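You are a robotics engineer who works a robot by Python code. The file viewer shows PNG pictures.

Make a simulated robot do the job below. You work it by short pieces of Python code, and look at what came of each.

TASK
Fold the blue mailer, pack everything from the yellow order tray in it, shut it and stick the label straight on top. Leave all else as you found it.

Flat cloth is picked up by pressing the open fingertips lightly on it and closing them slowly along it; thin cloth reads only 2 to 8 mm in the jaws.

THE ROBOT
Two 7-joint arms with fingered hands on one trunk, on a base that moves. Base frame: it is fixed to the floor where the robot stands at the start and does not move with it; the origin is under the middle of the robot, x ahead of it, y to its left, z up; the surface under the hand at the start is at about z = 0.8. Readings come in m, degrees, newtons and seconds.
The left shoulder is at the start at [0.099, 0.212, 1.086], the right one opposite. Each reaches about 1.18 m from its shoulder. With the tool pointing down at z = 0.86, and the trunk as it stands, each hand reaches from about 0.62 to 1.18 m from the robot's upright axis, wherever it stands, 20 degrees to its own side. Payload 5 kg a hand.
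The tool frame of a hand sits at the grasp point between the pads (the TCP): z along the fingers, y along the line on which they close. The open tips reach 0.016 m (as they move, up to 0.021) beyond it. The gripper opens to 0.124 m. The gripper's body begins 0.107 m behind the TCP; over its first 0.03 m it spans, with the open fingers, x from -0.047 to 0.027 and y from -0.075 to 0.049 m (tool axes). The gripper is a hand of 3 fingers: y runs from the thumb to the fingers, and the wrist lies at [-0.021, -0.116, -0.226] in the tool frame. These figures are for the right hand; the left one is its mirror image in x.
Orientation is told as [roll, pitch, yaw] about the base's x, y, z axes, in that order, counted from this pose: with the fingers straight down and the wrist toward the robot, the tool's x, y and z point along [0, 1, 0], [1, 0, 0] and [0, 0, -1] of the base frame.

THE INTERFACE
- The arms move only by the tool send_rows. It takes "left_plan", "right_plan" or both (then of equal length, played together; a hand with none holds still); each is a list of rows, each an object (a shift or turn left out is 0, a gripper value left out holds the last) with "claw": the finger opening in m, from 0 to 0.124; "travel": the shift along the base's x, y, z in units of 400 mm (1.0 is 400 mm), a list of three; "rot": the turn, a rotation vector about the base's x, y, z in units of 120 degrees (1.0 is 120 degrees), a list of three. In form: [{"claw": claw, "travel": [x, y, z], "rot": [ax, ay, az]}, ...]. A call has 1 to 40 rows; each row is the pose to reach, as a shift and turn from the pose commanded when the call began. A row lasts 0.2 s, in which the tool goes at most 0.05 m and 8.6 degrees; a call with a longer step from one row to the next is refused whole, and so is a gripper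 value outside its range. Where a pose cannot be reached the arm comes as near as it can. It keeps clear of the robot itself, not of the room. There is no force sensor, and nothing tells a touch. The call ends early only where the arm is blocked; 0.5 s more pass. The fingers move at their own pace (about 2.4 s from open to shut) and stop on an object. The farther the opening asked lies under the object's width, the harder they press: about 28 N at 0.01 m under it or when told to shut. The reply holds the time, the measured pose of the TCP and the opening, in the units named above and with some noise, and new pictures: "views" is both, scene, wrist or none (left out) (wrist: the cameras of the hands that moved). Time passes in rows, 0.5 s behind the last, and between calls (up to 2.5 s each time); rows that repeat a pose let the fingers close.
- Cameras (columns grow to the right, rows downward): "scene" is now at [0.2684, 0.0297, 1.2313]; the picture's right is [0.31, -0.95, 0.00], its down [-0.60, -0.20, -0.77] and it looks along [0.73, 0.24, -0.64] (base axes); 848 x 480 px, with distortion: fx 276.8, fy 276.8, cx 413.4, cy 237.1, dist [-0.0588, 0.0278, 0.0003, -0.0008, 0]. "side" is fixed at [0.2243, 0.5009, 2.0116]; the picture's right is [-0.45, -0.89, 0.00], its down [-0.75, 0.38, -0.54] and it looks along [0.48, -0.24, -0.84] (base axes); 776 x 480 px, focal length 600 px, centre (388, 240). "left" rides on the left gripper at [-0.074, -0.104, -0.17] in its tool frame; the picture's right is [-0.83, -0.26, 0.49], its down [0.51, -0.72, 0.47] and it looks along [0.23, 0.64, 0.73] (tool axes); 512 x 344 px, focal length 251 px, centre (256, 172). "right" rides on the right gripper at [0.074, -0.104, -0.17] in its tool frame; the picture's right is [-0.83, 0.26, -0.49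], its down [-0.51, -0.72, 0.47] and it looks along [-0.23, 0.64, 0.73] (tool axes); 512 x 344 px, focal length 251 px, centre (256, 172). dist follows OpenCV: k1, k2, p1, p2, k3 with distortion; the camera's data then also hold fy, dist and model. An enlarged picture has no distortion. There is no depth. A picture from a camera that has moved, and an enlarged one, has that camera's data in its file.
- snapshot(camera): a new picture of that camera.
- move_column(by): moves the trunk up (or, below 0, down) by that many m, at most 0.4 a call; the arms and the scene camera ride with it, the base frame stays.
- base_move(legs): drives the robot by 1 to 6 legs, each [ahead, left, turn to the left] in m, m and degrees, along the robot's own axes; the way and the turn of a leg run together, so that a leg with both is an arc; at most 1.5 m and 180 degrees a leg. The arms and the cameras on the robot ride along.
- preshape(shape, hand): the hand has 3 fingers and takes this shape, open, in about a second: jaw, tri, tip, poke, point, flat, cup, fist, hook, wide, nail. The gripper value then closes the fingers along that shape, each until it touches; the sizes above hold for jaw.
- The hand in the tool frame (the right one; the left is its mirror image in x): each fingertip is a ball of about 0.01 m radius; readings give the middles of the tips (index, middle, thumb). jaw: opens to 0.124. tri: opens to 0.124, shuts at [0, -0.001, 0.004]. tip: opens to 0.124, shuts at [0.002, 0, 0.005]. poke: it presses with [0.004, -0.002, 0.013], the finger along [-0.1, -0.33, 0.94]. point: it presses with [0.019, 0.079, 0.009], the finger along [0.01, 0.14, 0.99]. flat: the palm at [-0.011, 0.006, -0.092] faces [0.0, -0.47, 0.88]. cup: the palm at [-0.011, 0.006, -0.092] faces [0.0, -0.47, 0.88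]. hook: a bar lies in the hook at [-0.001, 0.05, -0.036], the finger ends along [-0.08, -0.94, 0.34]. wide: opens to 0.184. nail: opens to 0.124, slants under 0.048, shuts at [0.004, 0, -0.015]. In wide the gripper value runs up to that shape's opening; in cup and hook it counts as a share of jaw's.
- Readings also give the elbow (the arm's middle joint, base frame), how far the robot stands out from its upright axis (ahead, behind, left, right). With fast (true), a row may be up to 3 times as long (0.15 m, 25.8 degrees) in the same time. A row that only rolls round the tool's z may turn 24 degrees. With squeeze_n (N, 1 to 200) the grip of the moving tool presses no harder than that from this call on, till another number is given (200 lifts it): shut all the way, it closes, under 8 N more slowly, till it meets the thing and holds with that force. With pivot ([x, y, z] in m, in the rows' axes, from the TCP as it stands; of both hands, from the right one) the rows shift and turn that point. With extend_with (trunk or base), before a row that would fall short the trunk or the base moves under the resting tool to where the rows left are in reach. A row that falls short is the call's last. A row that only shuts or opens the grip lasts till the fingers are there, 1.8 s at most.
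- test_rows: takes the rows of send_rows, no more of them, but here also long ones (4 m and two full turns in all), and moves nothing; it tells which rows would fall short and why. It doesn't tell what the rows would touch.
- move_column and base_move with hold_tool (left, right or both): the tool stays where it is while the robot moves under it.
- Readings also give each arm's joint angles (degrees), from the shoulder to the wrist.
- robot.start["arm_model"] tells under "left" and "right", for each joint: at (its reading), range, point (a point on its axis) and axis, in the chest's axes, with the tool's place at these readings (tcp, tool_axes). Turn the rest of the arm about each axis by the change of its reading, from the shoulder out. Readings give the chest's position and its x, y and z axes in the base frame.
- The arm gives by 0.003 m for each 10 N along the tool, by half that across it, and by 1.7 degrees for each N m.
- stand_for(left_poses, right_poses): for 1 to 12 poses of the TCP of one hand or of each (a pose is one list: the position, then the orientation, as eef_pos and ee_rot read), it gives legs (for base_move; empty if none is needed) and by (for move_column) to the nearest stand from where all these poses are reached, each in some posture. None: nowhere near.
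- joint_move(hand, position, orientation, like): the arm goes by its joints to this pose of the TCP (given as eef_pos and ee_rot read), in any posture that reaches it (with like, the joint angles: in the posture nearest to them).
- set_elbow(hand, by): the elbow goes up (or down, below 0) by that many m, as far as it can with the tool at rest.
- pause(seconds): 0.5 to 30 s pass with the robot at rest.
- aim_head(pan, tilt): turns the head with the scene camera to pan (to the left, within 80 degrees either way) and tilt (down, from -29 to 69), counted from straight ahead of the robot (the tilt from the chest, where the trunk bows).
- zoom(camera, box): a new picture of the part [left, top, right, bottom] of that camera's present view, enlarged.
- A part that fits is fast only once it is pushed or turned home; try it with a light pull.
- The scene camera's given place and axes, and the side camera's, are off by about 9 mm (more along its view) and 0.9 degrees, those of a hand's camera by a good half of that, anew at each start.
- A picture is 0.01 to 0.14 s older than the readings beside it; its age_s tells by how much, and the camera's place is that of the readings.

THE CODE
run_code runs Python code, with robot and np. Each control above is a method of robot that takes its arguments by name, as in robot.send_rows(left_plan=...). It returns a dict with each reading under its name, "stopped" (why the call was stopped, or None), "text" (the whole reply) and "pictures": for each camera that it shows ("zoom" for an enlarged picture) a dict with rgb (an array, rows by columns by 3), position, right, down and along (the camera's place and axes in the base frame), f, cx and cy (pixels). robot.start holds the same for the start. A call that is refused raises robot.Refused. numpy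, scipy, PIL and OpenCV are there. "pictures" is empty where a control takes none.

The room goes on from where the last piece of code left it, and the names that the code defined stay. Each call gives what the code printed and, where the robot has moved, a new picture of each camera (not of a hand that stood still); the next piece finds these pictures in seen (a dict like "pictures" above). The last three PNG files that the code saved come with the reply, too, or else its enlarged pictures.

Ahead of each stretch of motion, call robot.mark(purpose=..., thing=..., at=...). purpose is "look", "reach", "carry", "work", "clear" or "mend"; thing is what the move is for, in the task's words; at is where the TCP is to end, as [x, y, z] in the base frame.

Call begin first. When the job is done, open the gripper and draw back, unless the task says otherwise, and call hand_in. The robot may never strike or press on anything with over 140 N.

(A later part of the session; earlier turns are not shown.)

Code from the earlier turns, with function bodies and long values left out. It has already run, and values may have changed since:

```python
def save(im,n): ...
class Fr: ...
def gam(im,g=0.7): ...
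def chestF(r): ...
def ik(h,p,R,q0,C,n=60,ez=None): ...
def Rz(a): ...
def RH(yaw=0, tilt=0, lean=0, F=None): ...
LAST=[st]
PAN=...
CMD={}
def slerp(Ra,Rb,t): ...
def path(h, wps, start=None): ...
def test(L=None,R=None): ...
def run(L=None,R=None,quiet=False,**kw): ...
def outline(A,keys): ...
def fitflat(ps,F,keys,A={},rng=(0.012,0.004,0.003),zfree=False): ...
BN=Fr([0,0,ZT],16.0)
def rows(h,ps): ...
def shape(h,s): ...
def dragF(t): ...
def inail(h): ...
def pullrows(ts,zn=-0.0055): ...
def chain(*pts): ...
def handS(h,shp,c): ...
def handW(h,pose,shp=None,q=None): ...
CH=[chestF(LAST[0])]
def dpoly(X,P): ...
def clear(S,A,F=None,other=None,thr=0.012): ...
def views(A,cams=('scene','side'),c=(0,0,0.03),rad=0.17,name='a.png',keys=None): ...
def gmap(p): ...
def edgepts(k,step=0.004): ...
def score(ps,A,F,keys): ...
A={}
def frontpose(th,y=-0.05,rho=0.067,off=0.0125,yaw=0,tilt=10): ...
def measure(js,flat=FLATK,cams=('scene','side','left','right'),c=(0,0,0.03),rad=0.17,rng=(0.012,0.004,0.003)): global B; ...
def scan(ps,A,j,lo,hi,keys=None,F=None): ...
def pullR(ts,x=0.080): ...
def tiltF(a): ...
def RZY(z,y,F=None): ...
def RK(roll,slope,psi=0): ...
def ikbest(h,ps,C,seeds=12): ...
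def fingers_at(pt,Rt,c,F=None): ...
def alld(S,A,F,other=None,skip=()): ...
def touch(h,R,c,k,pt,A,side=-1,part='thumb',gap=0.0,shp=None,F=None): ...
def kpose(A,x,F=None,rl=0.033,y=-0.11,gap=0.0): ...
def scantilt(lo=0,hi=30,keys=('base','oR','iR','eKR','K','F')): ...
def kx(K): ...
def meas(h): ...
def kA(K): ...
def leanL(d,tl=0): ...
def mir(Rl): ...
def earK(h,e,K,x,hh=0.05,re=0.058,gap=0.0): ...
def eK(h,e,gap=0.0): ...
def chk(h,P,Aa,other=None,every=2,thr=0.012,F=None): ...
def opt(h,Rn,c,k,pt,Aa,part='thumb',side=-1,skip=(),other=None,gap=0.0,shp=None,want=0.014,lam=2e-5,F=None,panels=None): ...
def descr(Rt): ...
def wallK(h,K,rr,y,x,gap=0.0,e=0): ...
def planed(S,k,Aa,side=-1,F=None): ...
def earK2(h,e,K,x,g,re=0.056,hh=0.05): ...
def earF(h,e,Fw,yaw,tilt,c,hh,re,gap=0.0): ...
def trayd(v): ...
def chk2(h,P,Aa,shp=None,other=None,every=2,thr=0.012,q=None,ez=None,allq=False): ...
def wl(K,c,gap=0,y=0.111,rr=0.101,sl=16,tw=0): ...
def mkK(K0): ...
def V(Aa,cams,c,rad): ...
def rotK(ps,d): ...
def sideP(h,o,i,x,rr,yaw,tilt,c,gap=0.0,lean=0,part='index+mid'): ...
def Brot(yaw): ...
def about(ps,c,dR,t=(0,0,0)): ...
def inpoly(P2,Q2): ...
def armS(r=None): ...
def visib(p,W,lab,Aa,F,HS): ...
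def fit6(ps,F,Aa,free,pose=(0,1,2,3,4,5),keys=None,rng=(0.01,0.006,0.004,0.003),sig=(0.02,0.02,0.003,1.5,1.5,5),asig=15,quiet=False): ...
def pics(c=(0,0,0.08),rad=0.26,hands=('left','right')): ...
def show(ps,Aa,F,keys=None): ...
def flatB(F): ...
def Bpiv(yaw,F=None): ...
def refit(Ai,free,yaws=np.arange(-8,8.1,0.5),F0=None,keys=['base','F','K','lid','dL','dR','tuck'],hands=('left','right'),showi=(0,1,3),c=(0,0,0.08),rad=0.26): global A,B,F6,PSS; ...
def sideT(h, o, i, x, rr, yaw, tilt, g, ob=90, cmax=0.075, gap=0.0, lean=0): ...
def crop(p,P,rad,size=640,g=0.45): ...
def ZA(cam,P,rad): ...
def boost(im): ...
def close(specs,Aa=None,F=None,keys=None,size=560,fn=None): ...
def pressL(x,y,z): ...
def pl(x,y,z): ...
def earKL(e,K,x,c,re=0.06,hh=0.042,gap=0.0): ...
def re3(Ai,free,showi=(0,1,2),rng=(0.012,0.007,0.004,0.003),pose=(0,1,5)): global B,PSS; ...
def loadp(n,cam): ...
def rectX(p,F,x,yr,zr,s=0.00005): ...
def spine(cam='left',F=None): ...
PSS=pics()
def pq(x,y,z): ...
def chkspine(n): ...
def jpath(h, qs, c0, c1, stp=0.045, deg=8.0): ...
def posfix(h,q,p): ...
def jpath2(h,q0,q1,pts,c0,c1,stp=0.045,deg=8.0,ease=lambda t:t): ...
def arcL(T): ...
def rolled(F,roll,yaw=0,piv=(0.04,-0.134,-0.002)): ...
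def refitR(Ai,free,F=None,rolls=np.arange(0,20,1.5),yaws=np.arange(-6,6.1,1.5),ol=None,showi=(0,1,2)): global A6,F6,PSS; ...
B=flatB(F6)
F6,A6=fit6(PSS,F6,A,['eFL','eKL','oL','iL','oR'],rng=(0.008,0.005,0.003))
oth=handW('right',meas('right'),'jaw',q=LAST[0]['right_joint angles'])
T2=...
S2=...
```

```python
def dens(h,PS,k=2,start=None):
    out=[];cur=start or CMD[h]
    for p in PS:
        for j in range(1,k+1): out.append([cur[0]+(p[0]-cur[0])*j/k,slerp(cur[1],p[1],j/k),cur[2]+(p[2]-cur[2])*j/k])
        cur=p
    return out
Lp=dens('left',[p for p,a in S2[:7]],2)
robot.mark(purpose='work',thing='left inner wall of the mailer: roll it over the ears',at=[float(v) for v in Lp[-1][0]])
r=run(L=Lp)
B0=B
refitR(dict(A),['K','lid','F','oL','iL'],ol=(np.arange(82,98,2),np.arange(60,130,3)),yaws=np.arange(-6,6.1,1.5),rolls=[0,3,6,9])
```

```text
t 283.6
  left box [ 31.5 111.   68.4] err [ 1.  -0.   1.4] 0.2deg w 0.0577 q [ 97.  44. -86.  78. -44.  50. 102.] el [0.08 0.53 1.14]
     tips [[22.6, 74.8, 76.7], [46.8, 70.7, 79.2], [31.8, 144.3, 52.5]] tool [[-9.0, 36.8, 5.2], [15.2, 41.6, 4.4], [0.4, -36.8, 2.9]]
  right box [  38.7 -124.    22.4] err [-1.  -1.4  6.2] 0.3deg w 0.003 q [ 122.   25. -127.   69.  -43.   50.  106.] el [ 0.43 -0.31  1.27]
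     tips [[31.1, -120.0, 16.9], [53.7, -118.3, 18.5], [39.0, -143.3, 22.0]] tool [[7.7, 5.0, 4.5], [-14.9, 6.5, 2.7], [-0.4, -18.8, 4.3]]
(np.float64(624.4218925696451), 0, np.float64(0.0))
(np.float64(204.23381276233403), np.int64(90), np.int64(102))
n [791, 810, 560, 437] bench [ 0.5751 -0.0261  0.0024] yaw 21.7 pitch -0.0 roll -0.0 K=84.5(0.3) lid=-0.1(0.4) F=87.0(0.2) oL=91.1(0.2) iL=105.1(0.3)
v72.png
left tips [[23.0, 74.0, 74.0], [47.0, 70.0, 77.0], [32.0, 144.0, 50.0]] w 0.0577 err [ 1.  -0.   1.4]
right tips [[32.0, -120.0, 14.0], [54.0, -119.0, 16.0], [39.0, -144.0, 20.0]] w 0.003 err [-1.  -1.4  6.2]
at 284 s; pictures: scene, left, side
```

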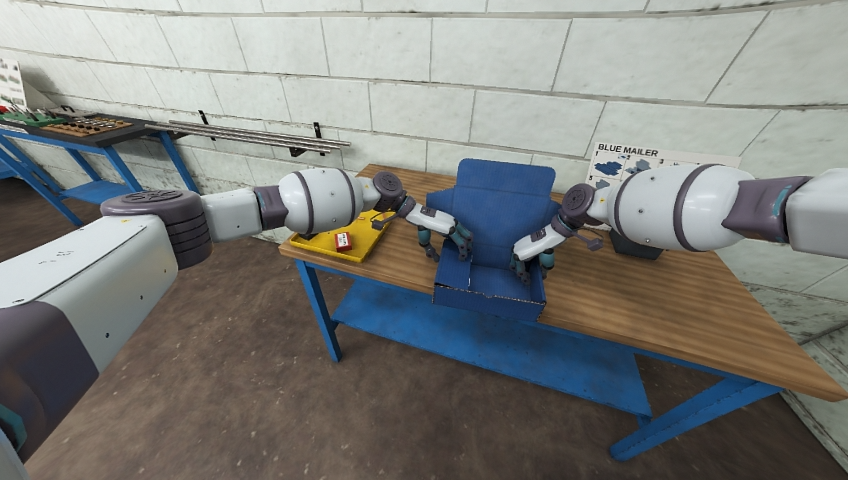

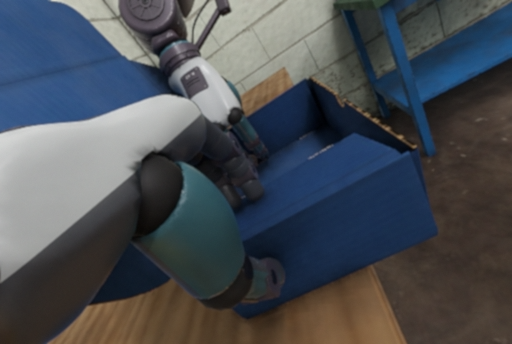

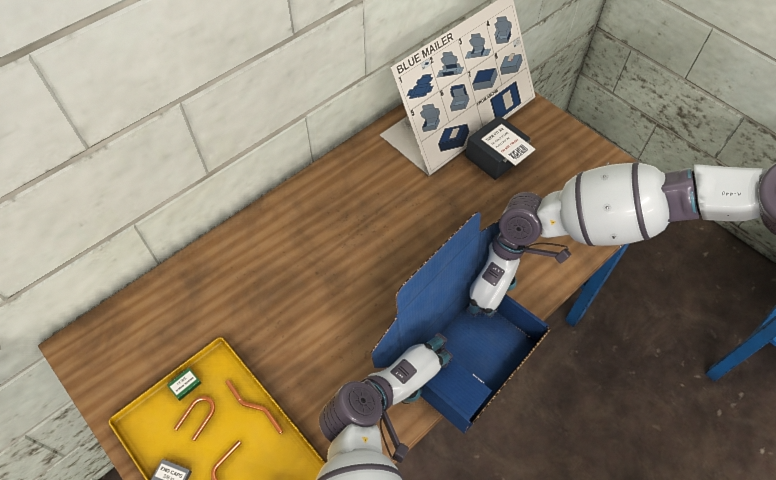

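```python
B=flatB(F6);A.update(A6)
F7,A7=fit6(PSS,F6,A,['eFL','eKL','oL','iL'],rng=(0.008,0.005,0.003))
close([('right',(0,0.128,0.03),0.10),('scene',(-0.083,0.12,0.075),0.03),('left',(-0.083,0.125,0.075),0.03),('side',(-0.083,0.125,0.075),0.03)],None,B,size=520,fn=lambda x:boost(gam(x,0.55)))
```

```text
n [833, 824, 585, 436] bench [ 0.5752 -0.0264  0.0022] yaw 21.7 pitch -0.0 roll -0.1 eFL=84.5(0.4) eKL=85.8(0.5) oL=91.0(0.2) iL=104.9(0.3)
v73.png
at 284 s; pictures: none, as the robot has not moved
```

View /workdir/runs/start0/v73.png

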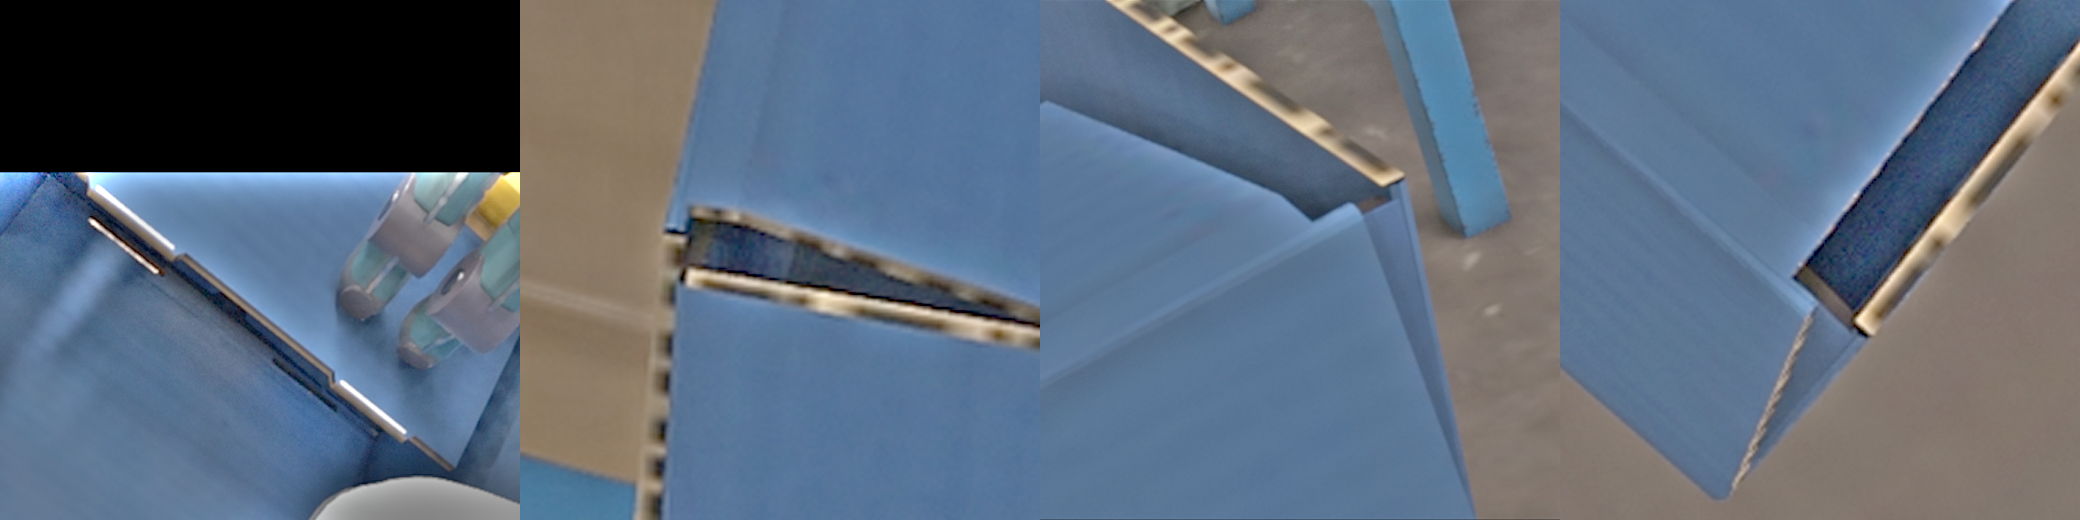

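```python
A.update(eFL=90,eKL=90)
T3=np.array([(88.5,118,0.1437,90,19),(88.5,130,0.1425,90,15),(88.5,142,0.1413,90,11),(88.5,154,0.14,90,7)])
S3=[sideT('left',o,i,0.022,rr,yw,tl,0.004,ob=88,cmax=0.08) for (o,i,rr,yw,tl) in T3]
for (p,a),t in zip(S3,T3): print(t[:2],np.round(B.l(p[0])*1000),'c %.3f'%p[2])
Lp=dens('left',[p for p,a in S3],2)
robot.mark(purpose='work',thing='left inner wall of the mailer: roll it over the ears',at=[float(v) for v in Lp[-1][0]])
r=run(L=Lp)
B0=B
refitR(dict(A),['K','lid','F','oL','iL'],ol=(np.arange(82,98,2),np.arange(120,170,3)),yaws=np.arange(-3,3.1,1.5),rolls=[0,3])
```

```text
[ 88.5 118. ] [ 30. 113.  60.] c 0.059
[ 88.5 130. ] [ 31. 115.  52.] c 0.053
[ 88.5 142. ] [ 30. 118.  46.] c 0.044
[ 88.5 154. ] [ 31. 122.  41.] c 0.035
t 285.7
  left box [ 31.8 120.7  43.1] err [ 1.3 -1.4  1.7] 0.6deg w 0.0414 q [104.  42. -95.  79. -55.  49. 114.] el [0.11 0.52 1.17]
     tips [[22.7, 90.7, 41.8], [48.4, 87.9, 42.5], [30.4, 146.4, 36.6]] tool [[-9.4, 29.5, 5.0], [16.3, 32.6, 4.8], [-1.1, -26.3, 3.2]]
  right box [  39.2 -124.4   22.6] err [-1.  -1.3  6.4] 0.4deg w 0.0019 q [ 122.   25. -127.   69.  -43.   50.  106.] el [ 0.42 -0.31  1.27]
     tips [[31.6, -120.3, 17.1], [54.2, -117.9, 17.9], [39.5, -143.6, 22.2]] tool [[7.7, 5.0, 4.5], [-14.9, 7.4, 3.3], [-0.4, -18.8, 4.3]]
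(np.float64(601.2334751548706), 0, np.float64(0.0))
(np.float64(185.48412512100725), np.int64(88), np.int64(141))
n [785, 797, 507, 335] bench [ 0.5755 -0.0274  0.0021] yaw 21.6 pitch 0.1 roll -0.4 K=85.4(0.4) lid=-0.9(0.5) F=86.7(0.2) oL=88.5(0.2) iL=149.3(0.4)
v74.png
left tips [[22.0, 92.0, 40.0], [48.0, 89.0, 41.0], [30.0, 147.0, 36.0]] w 0.0414 err [ 1.3 -1.4  1.7]
right tips [[31.0, -119.0, 14.0], [54.0, -117.0, 15.0], [39.0, -142.0, 19.0]] w 0.0019 err [-1.  -1.3  6.4]
at 286 s; pictures: scene, left, side
```

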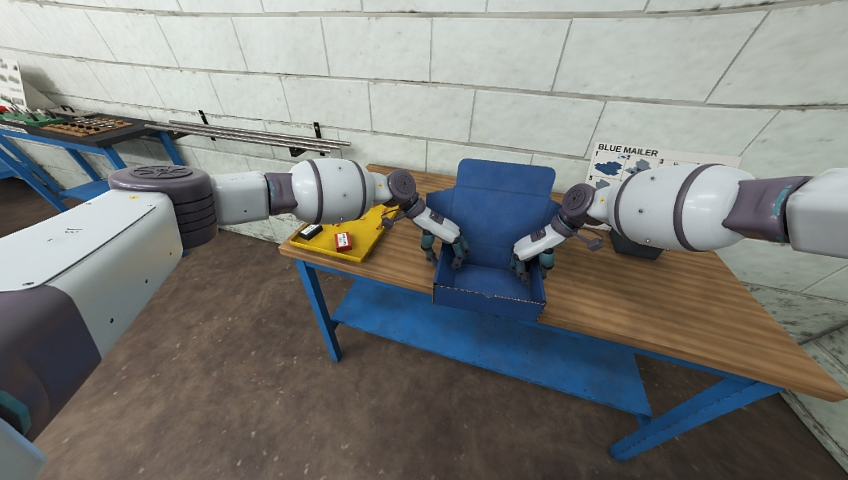

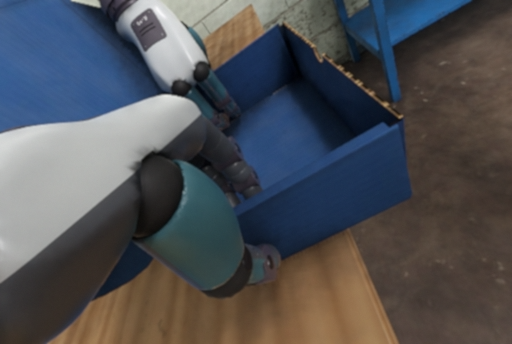

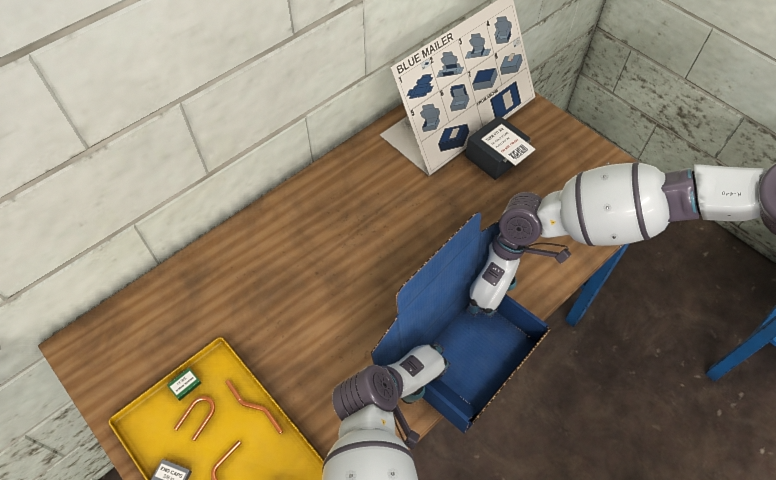

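```python
B=flatB(F6);A.update(A6)
close([('right',(0,0.128,0.03),0.10),('scene',(-0.083,0.12,0.07),0.03),('left',(-0.083,0.125,0.075),0.03),('side',(-0.083,0.125,0.075),0.03)],None,B,size=520,fn=lambda x:boost(gam(x,0.55)))
```

```text
v75.png
at 286 s; pictures: none, as the robot has not moved
```

View /workdir/runs/start0/v75.png

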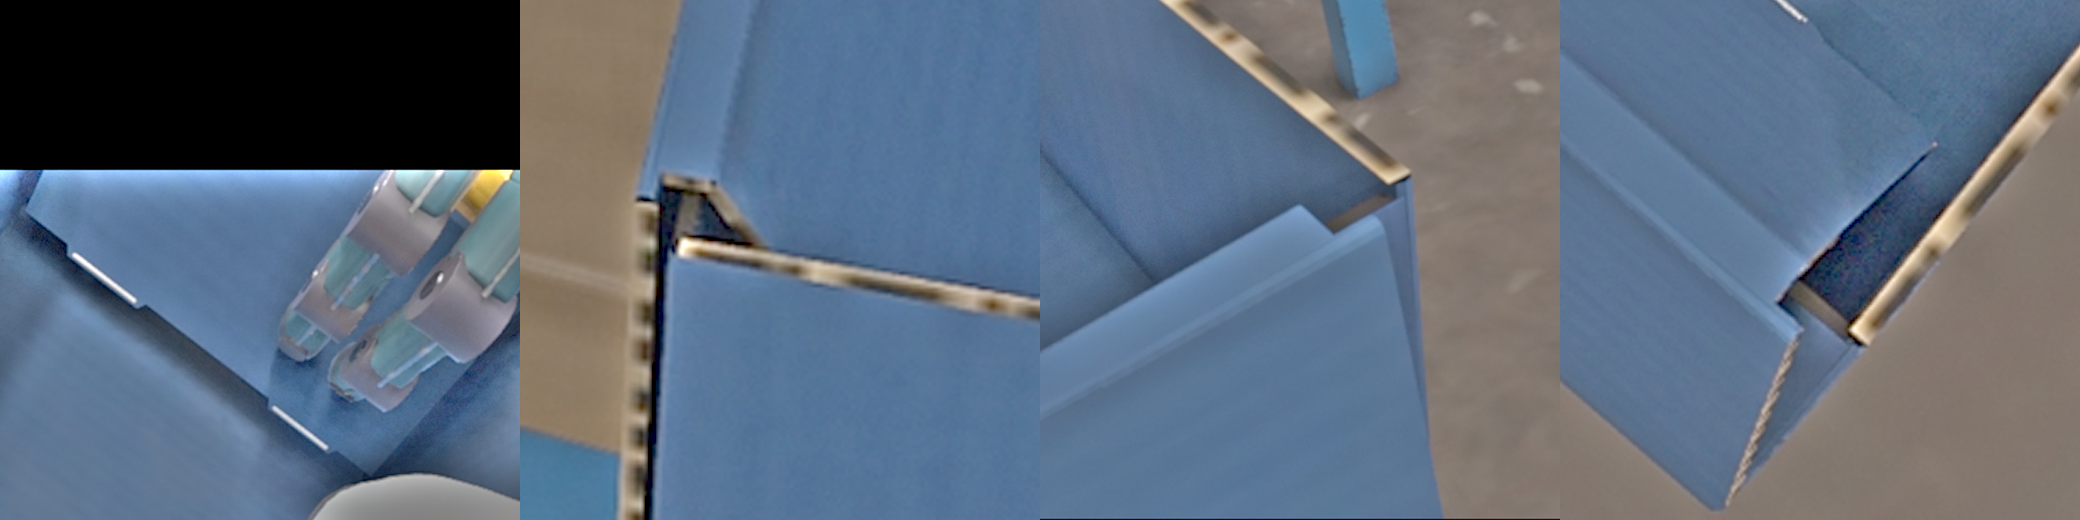

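```python
RLp=RH(-90,0,0,B)
W=[[B.w([0.030,0.1245,0.038]),RH(-90,4.5,0,B),0.027],[B.w([0.030,0.128,0.035]),RH(-90,2,0,B),0.018],[B.w([0.030,0.1315,0.032]),RLp,0.006]]
Lp=dens('left',W,3)+[[W[-1][0],RLp,0.0]]
robot.mark(purpose='work',thing='left inner wall of the mailer: press it out against the ears',at=[float(v) for v in Lp[-1][0]])
r=run(L=Lp,squeeze_n=10)
B0=B
refitR(dict(A),['K','lid','F','oL','iL'],ol=(np.arange(84,94,2),np.arange(150,186,3)),yaws=np.arange(-3,3.1,1.5),rolls=[0,3])
B=flatB(F6);A.update(A6)
close([('right',(0,0.128,0.02),0.08),('scene',(-0.083,0.125,0.075),0.02),('left',(-0.083,0.125,0.075),0.03),('right',(-0.046,0.126,0.0),0.025)],None,B,size=520,fn=lambda x:boost(gam(x,0.55)))
```

```text
t 288.2
  left box [ 31.4 128.5  37.3] err [ 1.4 -3.   5.3] 0.7deg w 0.0238 q [ 107.   41. -100.   80.  -60.   50.  119.] el [0.11 0.52 1.19]
     tips [[22.7, 106.3, 32.6], [48.6, 106.0, 33.7], [30.3, 144.8, 35.0]] tool [[-8.9, 22.1, 4.9], [17.0, 22.6, 3.8], [-0.9, -16.3, 2.2]]
  right box [  39.5 -123.1   22.8] err [-0.6 -1.3  6.6] 0.4deg w 0.0013 q [ 122.   25. -127.   69.  -43.   50.  106.] el [ 0.43 -0.32  1.27]
     tips [[30.8, -119.5, 17.1], [54.5, -116.6, 18.1], [39.3, -143.4, 23.3]] tool [[8.8, 4.6, 4.8], [-14.9, 7.4, 3.3], [0.1, -20.0, 3.7]]
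(np.float64(517.022461550232), 0, np.float64(0.0))
(np.float64(161.1009676404127), np.int64(88), np.int64(165))
n [776, 764, 457, 342] bench [ 0.5762 -0.0269  0.0015] yaw 21.7 pitch -0.2 roll -0.2 K=84.8(0.4) lid=-0.3(0.5) F=86.9(0.2) oL=88.5(0.2) iL=165.5(0.5)
v76.png
left tips [[22.0, 106.0, 31.0], [48.0, 105.0, 32.0], [30.0, 144.0, 34.0]] w 0.0238 err [ 1.4 -3.   5.3]
right tips [[30.0, -120.0, 15.0], [54.0, -117.0, 16.0], [38.0, -144.0, 21.0]] w 0.0013 err [-0.6 -1.3  6.6]
v77.png
at 288 s; pictures: scene, left, side
```

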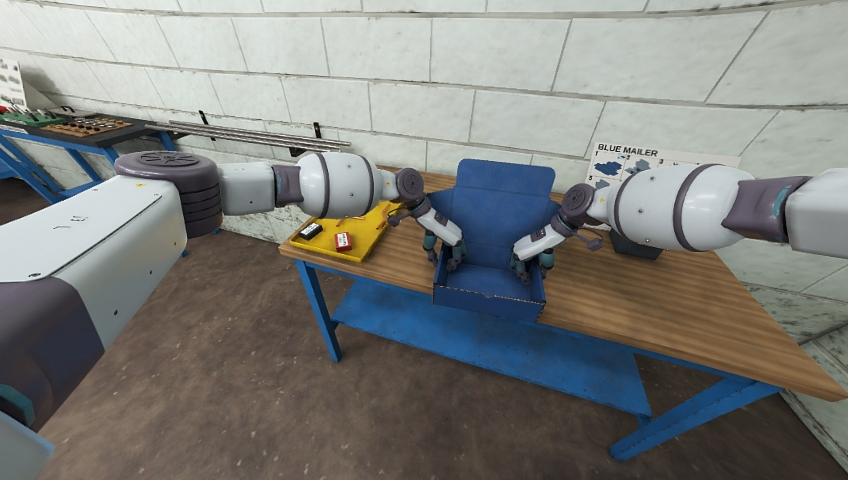

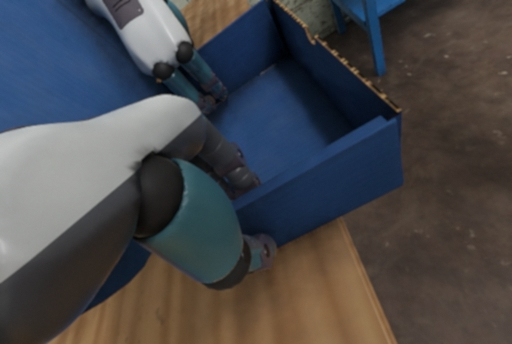

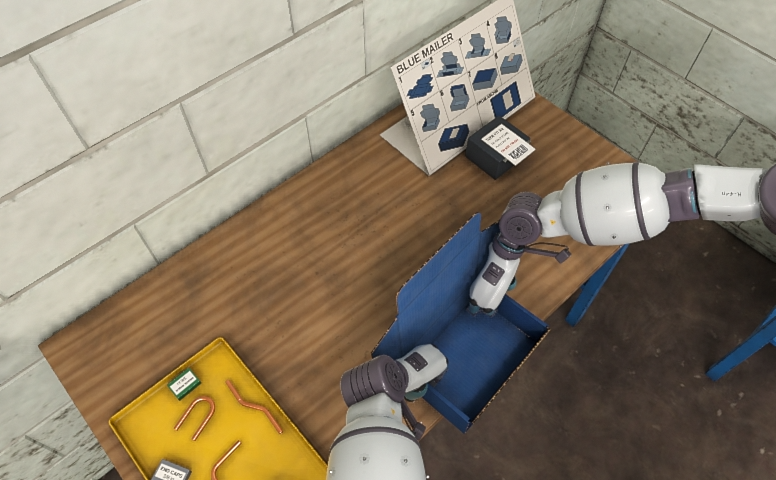

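View /workdir/runs/start0/v77.png

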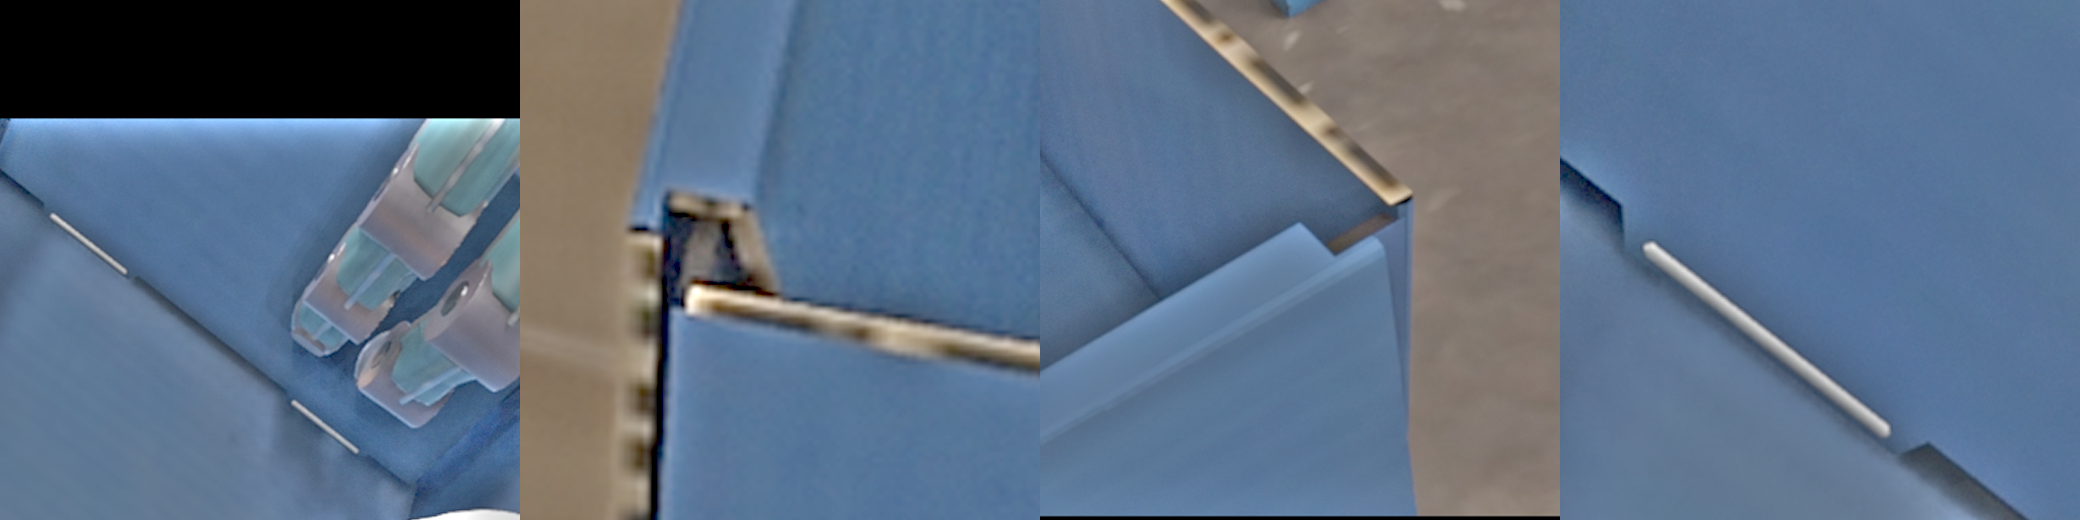

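```python
p=B.w([0.030,0.1305,0.0345])
robot.mark(purpose='work',thing='left inner wall of the mailer: press it out against the ears',at=[float(v) for v in p])
r=run(L=[[p,RLp,0.0],[p,RLp,0.0]],squeeze_n=26)
def lookL():
    global B,B0
    B0=B
    refitR(dict(A),['K','lid','F','oL','iL'],ol=(np.arange(84,94,2),np.arange(150,186,3)),yaws=np.arange(-3,3.1,1.5),rolls=[0,3])
    B=flatB(F6);A.update(A6)
    close([('right',(0,0.128,0.02),0.08),('scene',(-0.083,0.125,0.075),0.02),('left',(-0.083,0.125,0.075),0.03),('right',(-0.046,0.126,0.0),0.025)],None,B,size=520,fn=lambda x:boost(gam(x,0.55)))
lookL()
```

```text
t 289.1
  left box [ 30.5 130.3  36.5] err [ 0.5 -0.2  2. ] 0.6deg w 0.0206 q [ 107.   41. -100.   80.  -60.   50.  119.] el [0.11 0.52 1.19]
     tips [[21.1, 113.7, 32.3], [45.6, 111.4, 33.0], [29.5, 142.7, 34.5]] tool [[-9.5, 16.6, 4.3], [15.0, 19.0, 3.6], [-0.9, -12.4, 1.9]]
  right box [  38.8 -123.4   22.7] err [-0.3 -1.2  6.5] 0.6deg w 0.0012 q [ 122.   25. -127.   69.  -43.   50.  106.] el [ 0.43 -0.31  1.27]
     tips [[30.0, -119.8, 17.0], [53.8, -117.1, 18.1], [38.4, -143.8, 23.1]] tool [[8.8, 4.6, 4.8], [-14.9, 7.4, 3.3], [0.1, -20.0, 3.7]]
(np.float64(592.850894167466), 0, np.float64(0.0))
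(np.float64(201.92659568780994), np.int64(88), np.int64(183))
n [829, 758, 458, 436] bench [ 0.5761 -0.0275  0.0013] yaw 21.7 pitch -0.2 roll -0.3 K=85.3(0.4) lid=-1.2(0.5) F=86.9(0.2) oL=88.4(0.2) iL=183.4(0.6)
v78.png
left tips [[21.0, 114.0, 32.0], [46.0, 112.0, 32.0], [30.0, 143.0, 34.0]] w 0.0206 err [ 0.5 -0.2  2. ]
right tips [[30.0, -119.0, 15.0], [54.0, -117.0, 16.0], [39.0, -143.0, 21.0]] w 0.0012 err [-0.3 -1.2  6.5]
v79.png
at 289 s; pictures: scene, left, side
```

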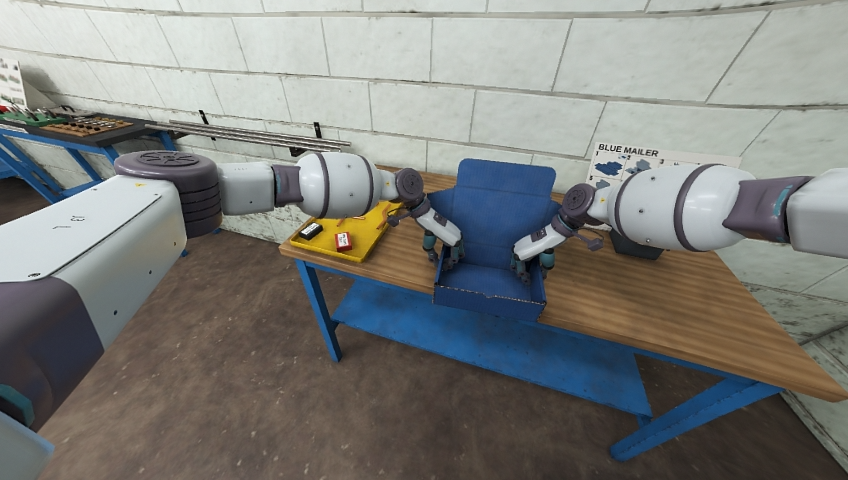

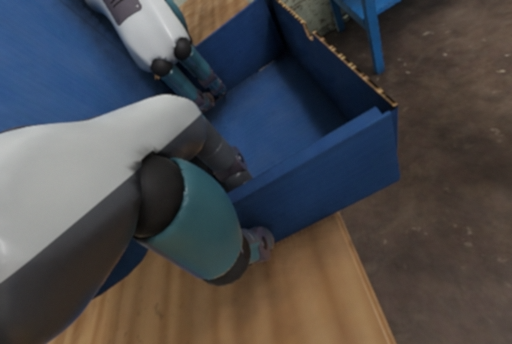

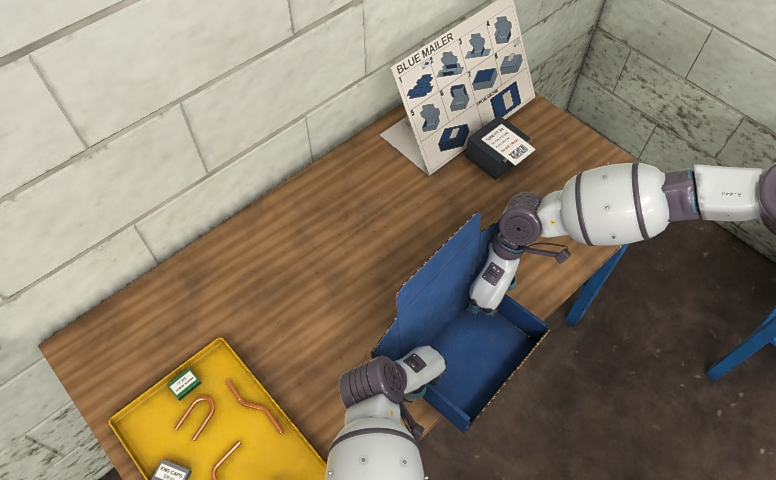

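View /workdir/runs/start0/v79.png

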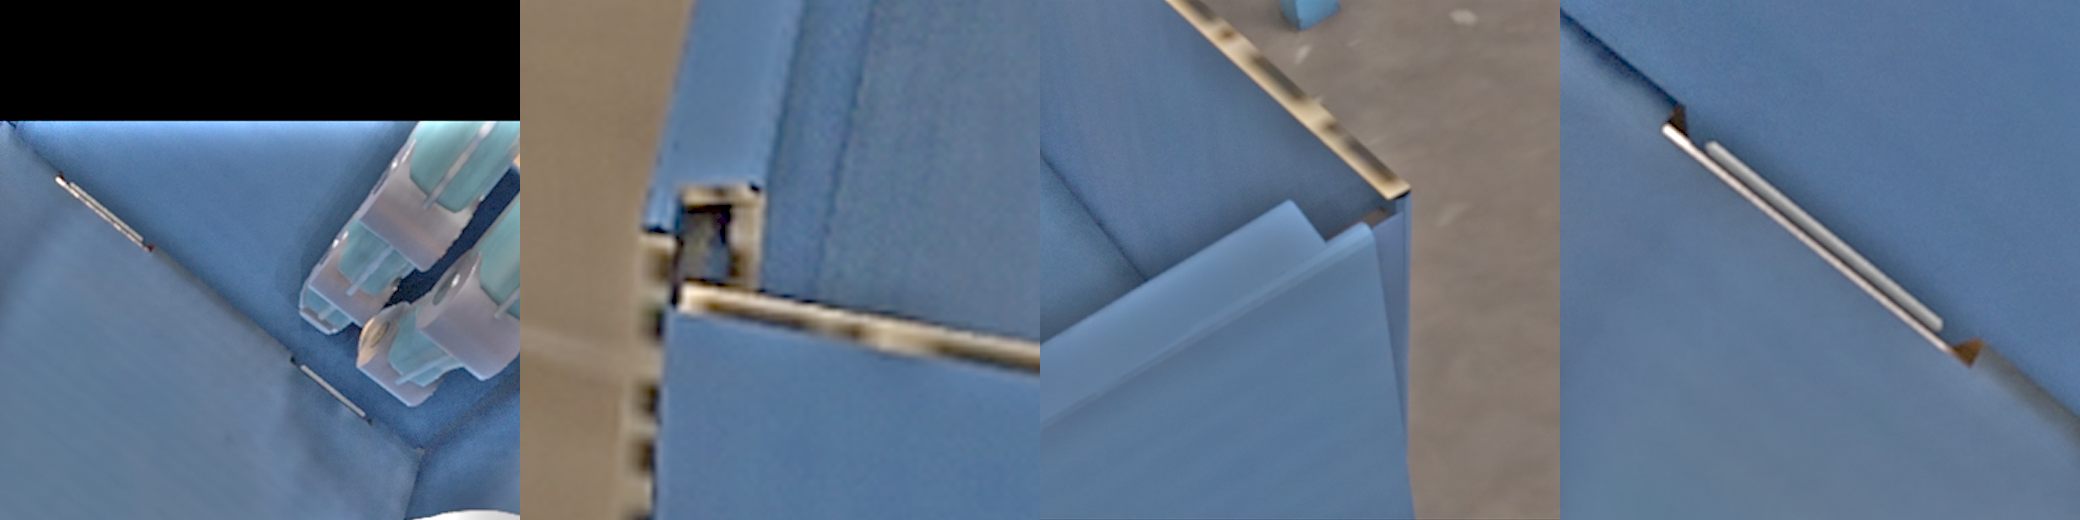

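```python
def spine2(s,cam='scene',F=None):
    F=F or B;acc=[]
    for k in range(3):
        pn=ZA(cam,F.w([-0.08,s*0.128,0.075]),0.02);acc.append(rectX(pn,F,-0.083,(0.116,0.14) if s>0 else (-0.14,-0.116),(0.066,0.092)).astype(float))
    return np.mean(acc,0).astype(np.uint8)
def tabv(cam,s,x):
    W=B.w([x,s*0.126,0]);return boost(gam(crop(ZA(cam,W,0.025),W,0.025,520)['rgb'],0.6))
save(np.hstack([spine2(1),spine2(-1),tabv('right',1,0.046),tabv('left',-1,-0.046)]),'c6.png')
```

```text
at 289 s; pictures: none, as the robot has not moved
```

View /workdir/runs/start0/c6.png

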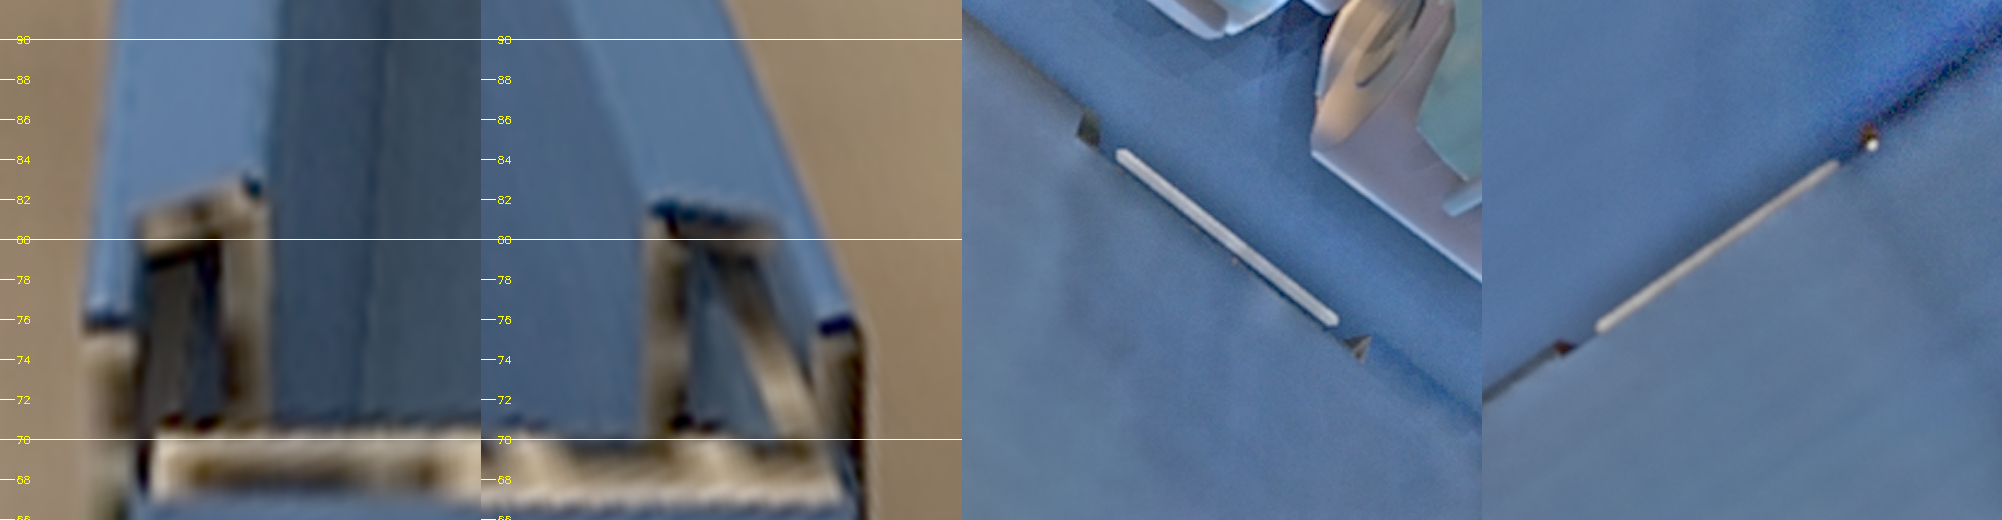

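```python
p=B.w([0.030,0.1305,0.026])
robot.mark(purpose='work',thing='left inner wall of the mailer: press its tabs home',at=[float(v) for v in p])
r=run(L=path('left',[(p,RLp,0.0,0.003)]))
save(np.hstack([spine2(1),spine2(-1),tabv('right',1,0.046),tabv('right',1,-0.046)]),'c7.png')
```

```text
t 290.4
  left box [ 31.1 131.1  34.1] err [1.1 0.6 8.1] 0.7deg w 0.0153 q [ 107.   41. -100.   79.  -61.   50.  119.] el [0.12 0.52 1.18]
     tips [[21.5, 118.7, 31.0], [45.8, 116.6, 32.3], [29.7, 140.9, 32.5]] tool [[-9.7, 12.3, 3.1], [14.5, 14.6, 1.9], [-1.3, -9.9, 1.6]]
  right box [  38.8 -122.9   22.8] err [-0.4 -1.3  6.6] 0.6deg w 0.0012 q [ 122.   25. -127.   69.  -43.   50.  106.] el [ 0.43 -0.31  1.27]
     tips [[30.1, -119.3, 17.1], [53.8, -116.5, 18.2], [38.4, -143.2, 23.2]] tool [[8.8, 4.6, 4.8], [-14.9, 7.4, 3.3], [0.1, -20.0, 3.7]]
at 290 s; pictures: scene, side
```

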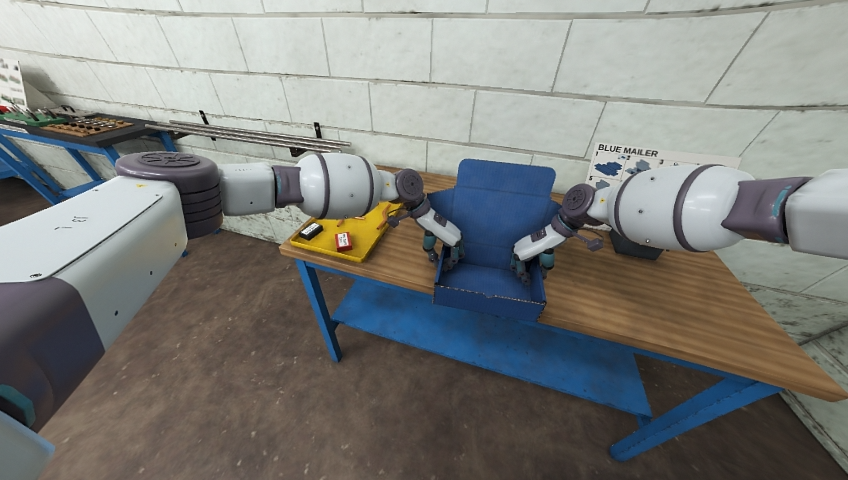

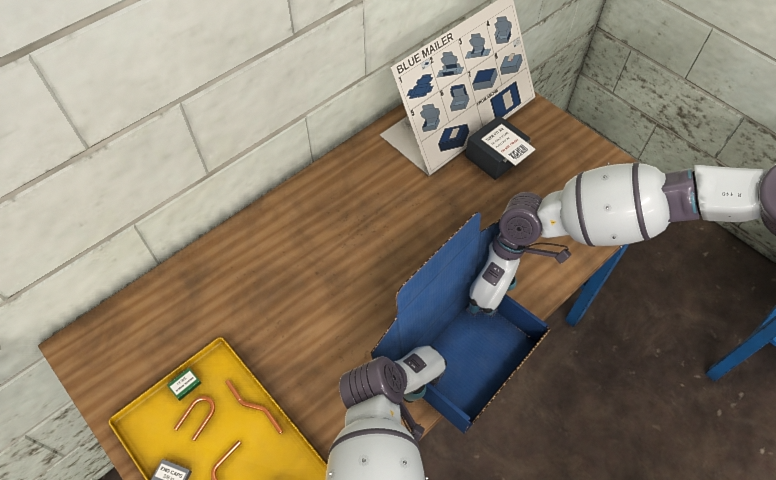

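View /workdir/runs/start0/c7.png

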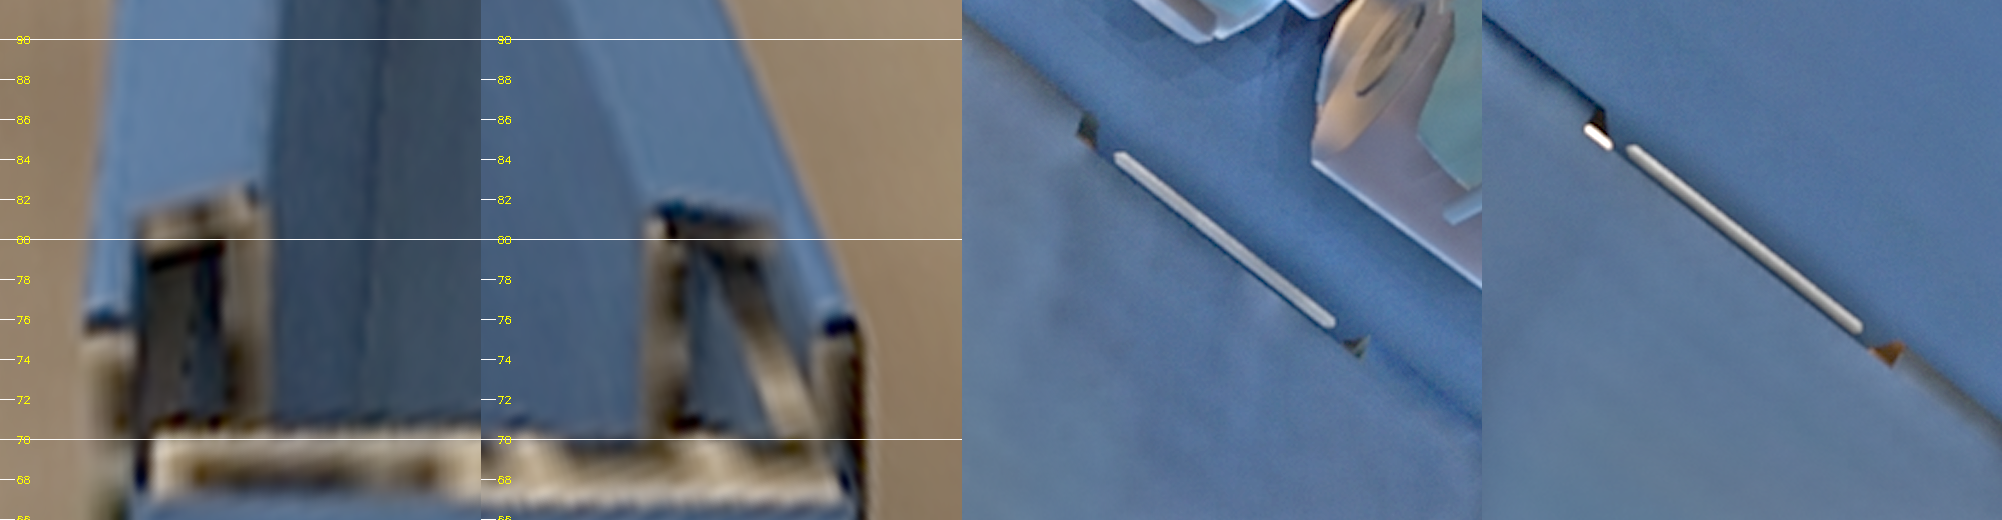

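```python
p=B.w([0.030,0.1305,0.019])
robot.mark(purpose='work',thing='left inner wall of the mailer: press its tabs home',at=[float(v) for v in p])
r=run(L=path('left',[(p,RLp,0.0,0.003)]))
save(np.hstack([spine2(1),spine2(-1),tabv('right',1,0.046),tabv('right',1,-0.046)]),'c8.png')
```

```text
t 291.3
  left box [ 31.5 131.9  33.8] err [ 1.5  1.4 14.8] 1.0deg w 0.0159 q [107.  41. -99.  79. -61.  50. 119.] el [0.12 0.52 1.18]
     tips [[22.0, 119.4, 30.7], [46.6, 117.9, 31.9], [30.1, 142.3, 32.8]] tool [[-9.7, 12.3, 3.1], [14.9, 14.1, 2.1], [-1.3, -10.5, 0.9]]
  right box [  38.6 -122.9   22.9] err [-0.7 -1.3  6.7] 0.6deg w 0.0012 q [ 122.   25. -127.   68.  -43.   50.  106.] el [ 0.43 -0.31  1.27]
     tips [[29.9, -119.3, 17.2], [53.6, -116.5, 18.3], [38.2, -143.3, 23.3]] tool [[8.8, 4.6, 4.8], [-14.9, 7.4, 3.3], [0.1, -20.0, 3.7]]
at 291 s; pictures: scene, side
```

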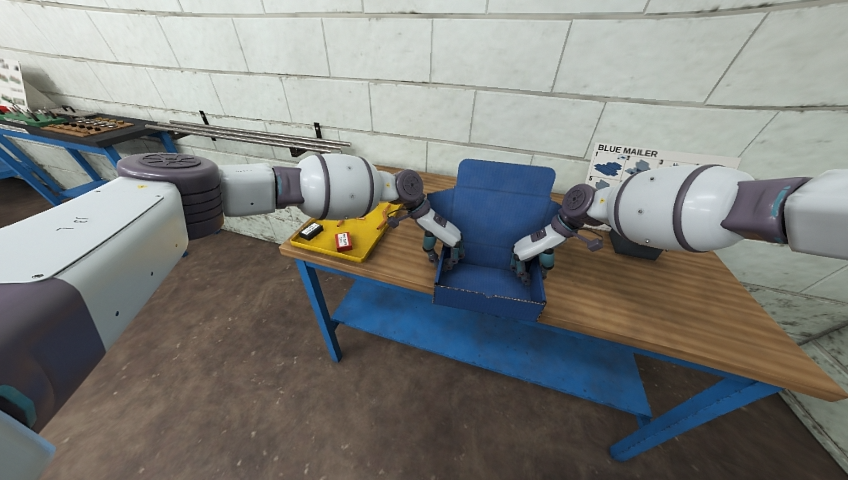

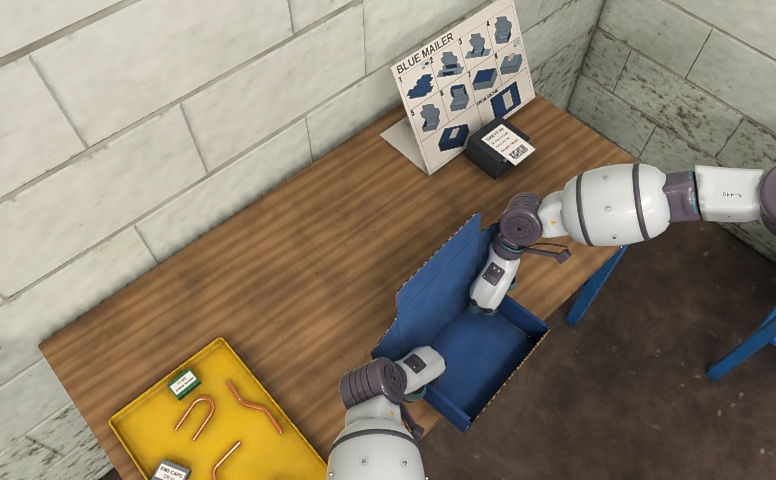

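View /workdir/runs/start0/c8.png

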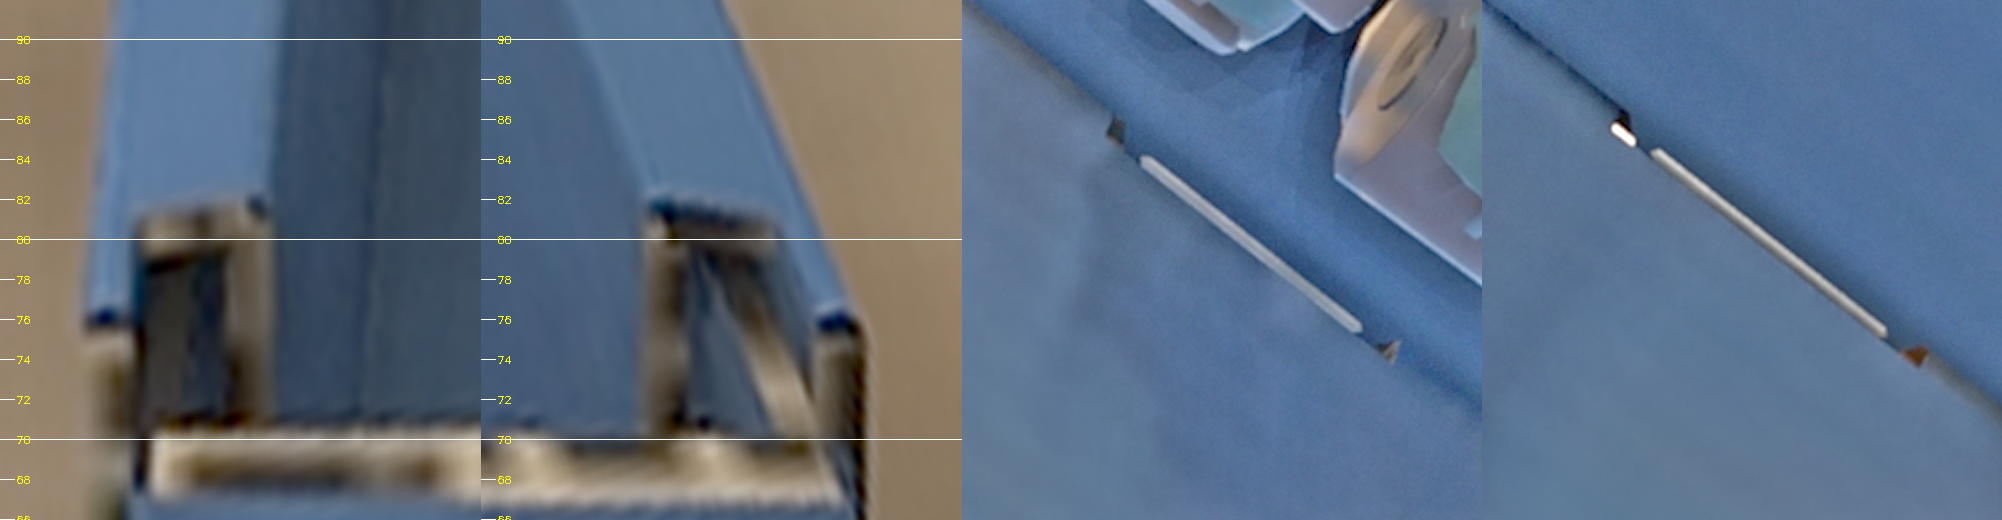

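```python
A.update(oL=89,iL=180,oR=90,iR=180)
print({k:np.round(np.array(PAN[k][0] if isinstance(PAN[k],tuple) else PAN[k])*1000,1).tolist() if not isinstance(PAN[k],(tuple,dict)) else PAN[k] for k in['dL','tuck','lid']})
mL=meas('left');mR=meas('right')
rl={'left':[mL[0],CMD['left'][1],0.0],'right':[mR[0],CMD['right'][1],0.0]}
B1=Fr(BN.w([0.765,-0.03,0]),16.2)
def carry(t,z):
    dR=Rz((B1.yaw-B.yaw)*t);d=(B1.o-B.o)*t+[0,0,z]
    return {h:about(rl[h],B.o,dR,d) for h in rl}
seq=[(0,0.0),(0,0.005)]+[(t,0.006) for t in(0.06,0.18,0.34,0.52,0.70,0.85,0.95,1.0)]+[(1,0.002),(1,-0.001)]
Lp=[carry(*s)['left'] for s in seq];Rp=[carry(*s)['right'] for s in seq]
CH[0]=chestF(LAST[0])
for h,P in(('left',Lp),('right',Rp)):
    q=LAST[0][h+'_joint angles']
    for p in P: q,er,pts=ik(h,p[0],p[1],q,CH[0],n=25)
    S=handW(h,P[-1],'jaw',q=q);print(h,np.round(q),er,{k:np.round(BN.l(v[:,:3]).mean(0),2).tolist() for k,v in S.items() if k in('wrist','cam','fore','arm')},min(trayd(v) for v in S.values()))
test(L=Lp,R=Rp)
```

```text
{'dL': [[169.0, 121.7, 0.0], [171.0, 135.0, 0.0], [180.0, 151.0, 0.0], [200.0, 169.0, 0.0], [240.0, 193.3, 0.0], [303.0, 193.3, 0.0], [329.0, 121.7, 0.0]], 'tuck': [[335.8, 117.0, 0.0], [395.0, 117.0, 0.0], [407.0, 111.0, 0.0], [411.3, 100.0, 0.0], [411.3, -100.0, 0.0], [407.0, -111.0, 0.0], [395.0, -117.0, 0.0], [335.8, -117.0, 0.0]], 'lid': [[166.3, -122.5, 0.0], [335.8, -122.5, 0.0], [335.8, 122.5, 0.0], [166.3, 122.5, 0.0]]}
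left [103.  13. -84.  22. -59.  75.  91.] 0.04226139507898834 {'wrist': [0.82, 0.2, 0.24], 'cam': [0.75, 0.2, 0.21], 'fore': [0.55, 0.23, 0.3]} 0.19580011353096055
right [105.  -0. -86.   3. -68.  78.  88.] 0.051288657663309103 {'wrist': [0.82, -0.21, 0.25], 'cam': [0.76, -0.21, 0.22], 'fore': [0.56, -0.21, 0.31]} 0.4175818511863147
12 left hand would fall short: row 8, 9, 10, 11, 12 (row 8: the arm is stretched; short by 0.007 m and 0.0 degrees; the last pose is in reach with the trunk moved by -0.15 m; with extend_with the robot looks for a place from which the rows are in reach)
right hand would fall short: row 8, 9, 10, 11, 12 (row 8: the arm is stretched; short by 0.017 m and 0.0 degrees; the last pose is in reach with the trunk moved by -0.15 m; with extend_with the robot looks for a place from which the rows are in reach)
left fingertips at the last pose, as now bent (base frame): [[0.733, 0.303, 0.831], [0.756, 0.308
at 291 s; pictures: scene, side
```

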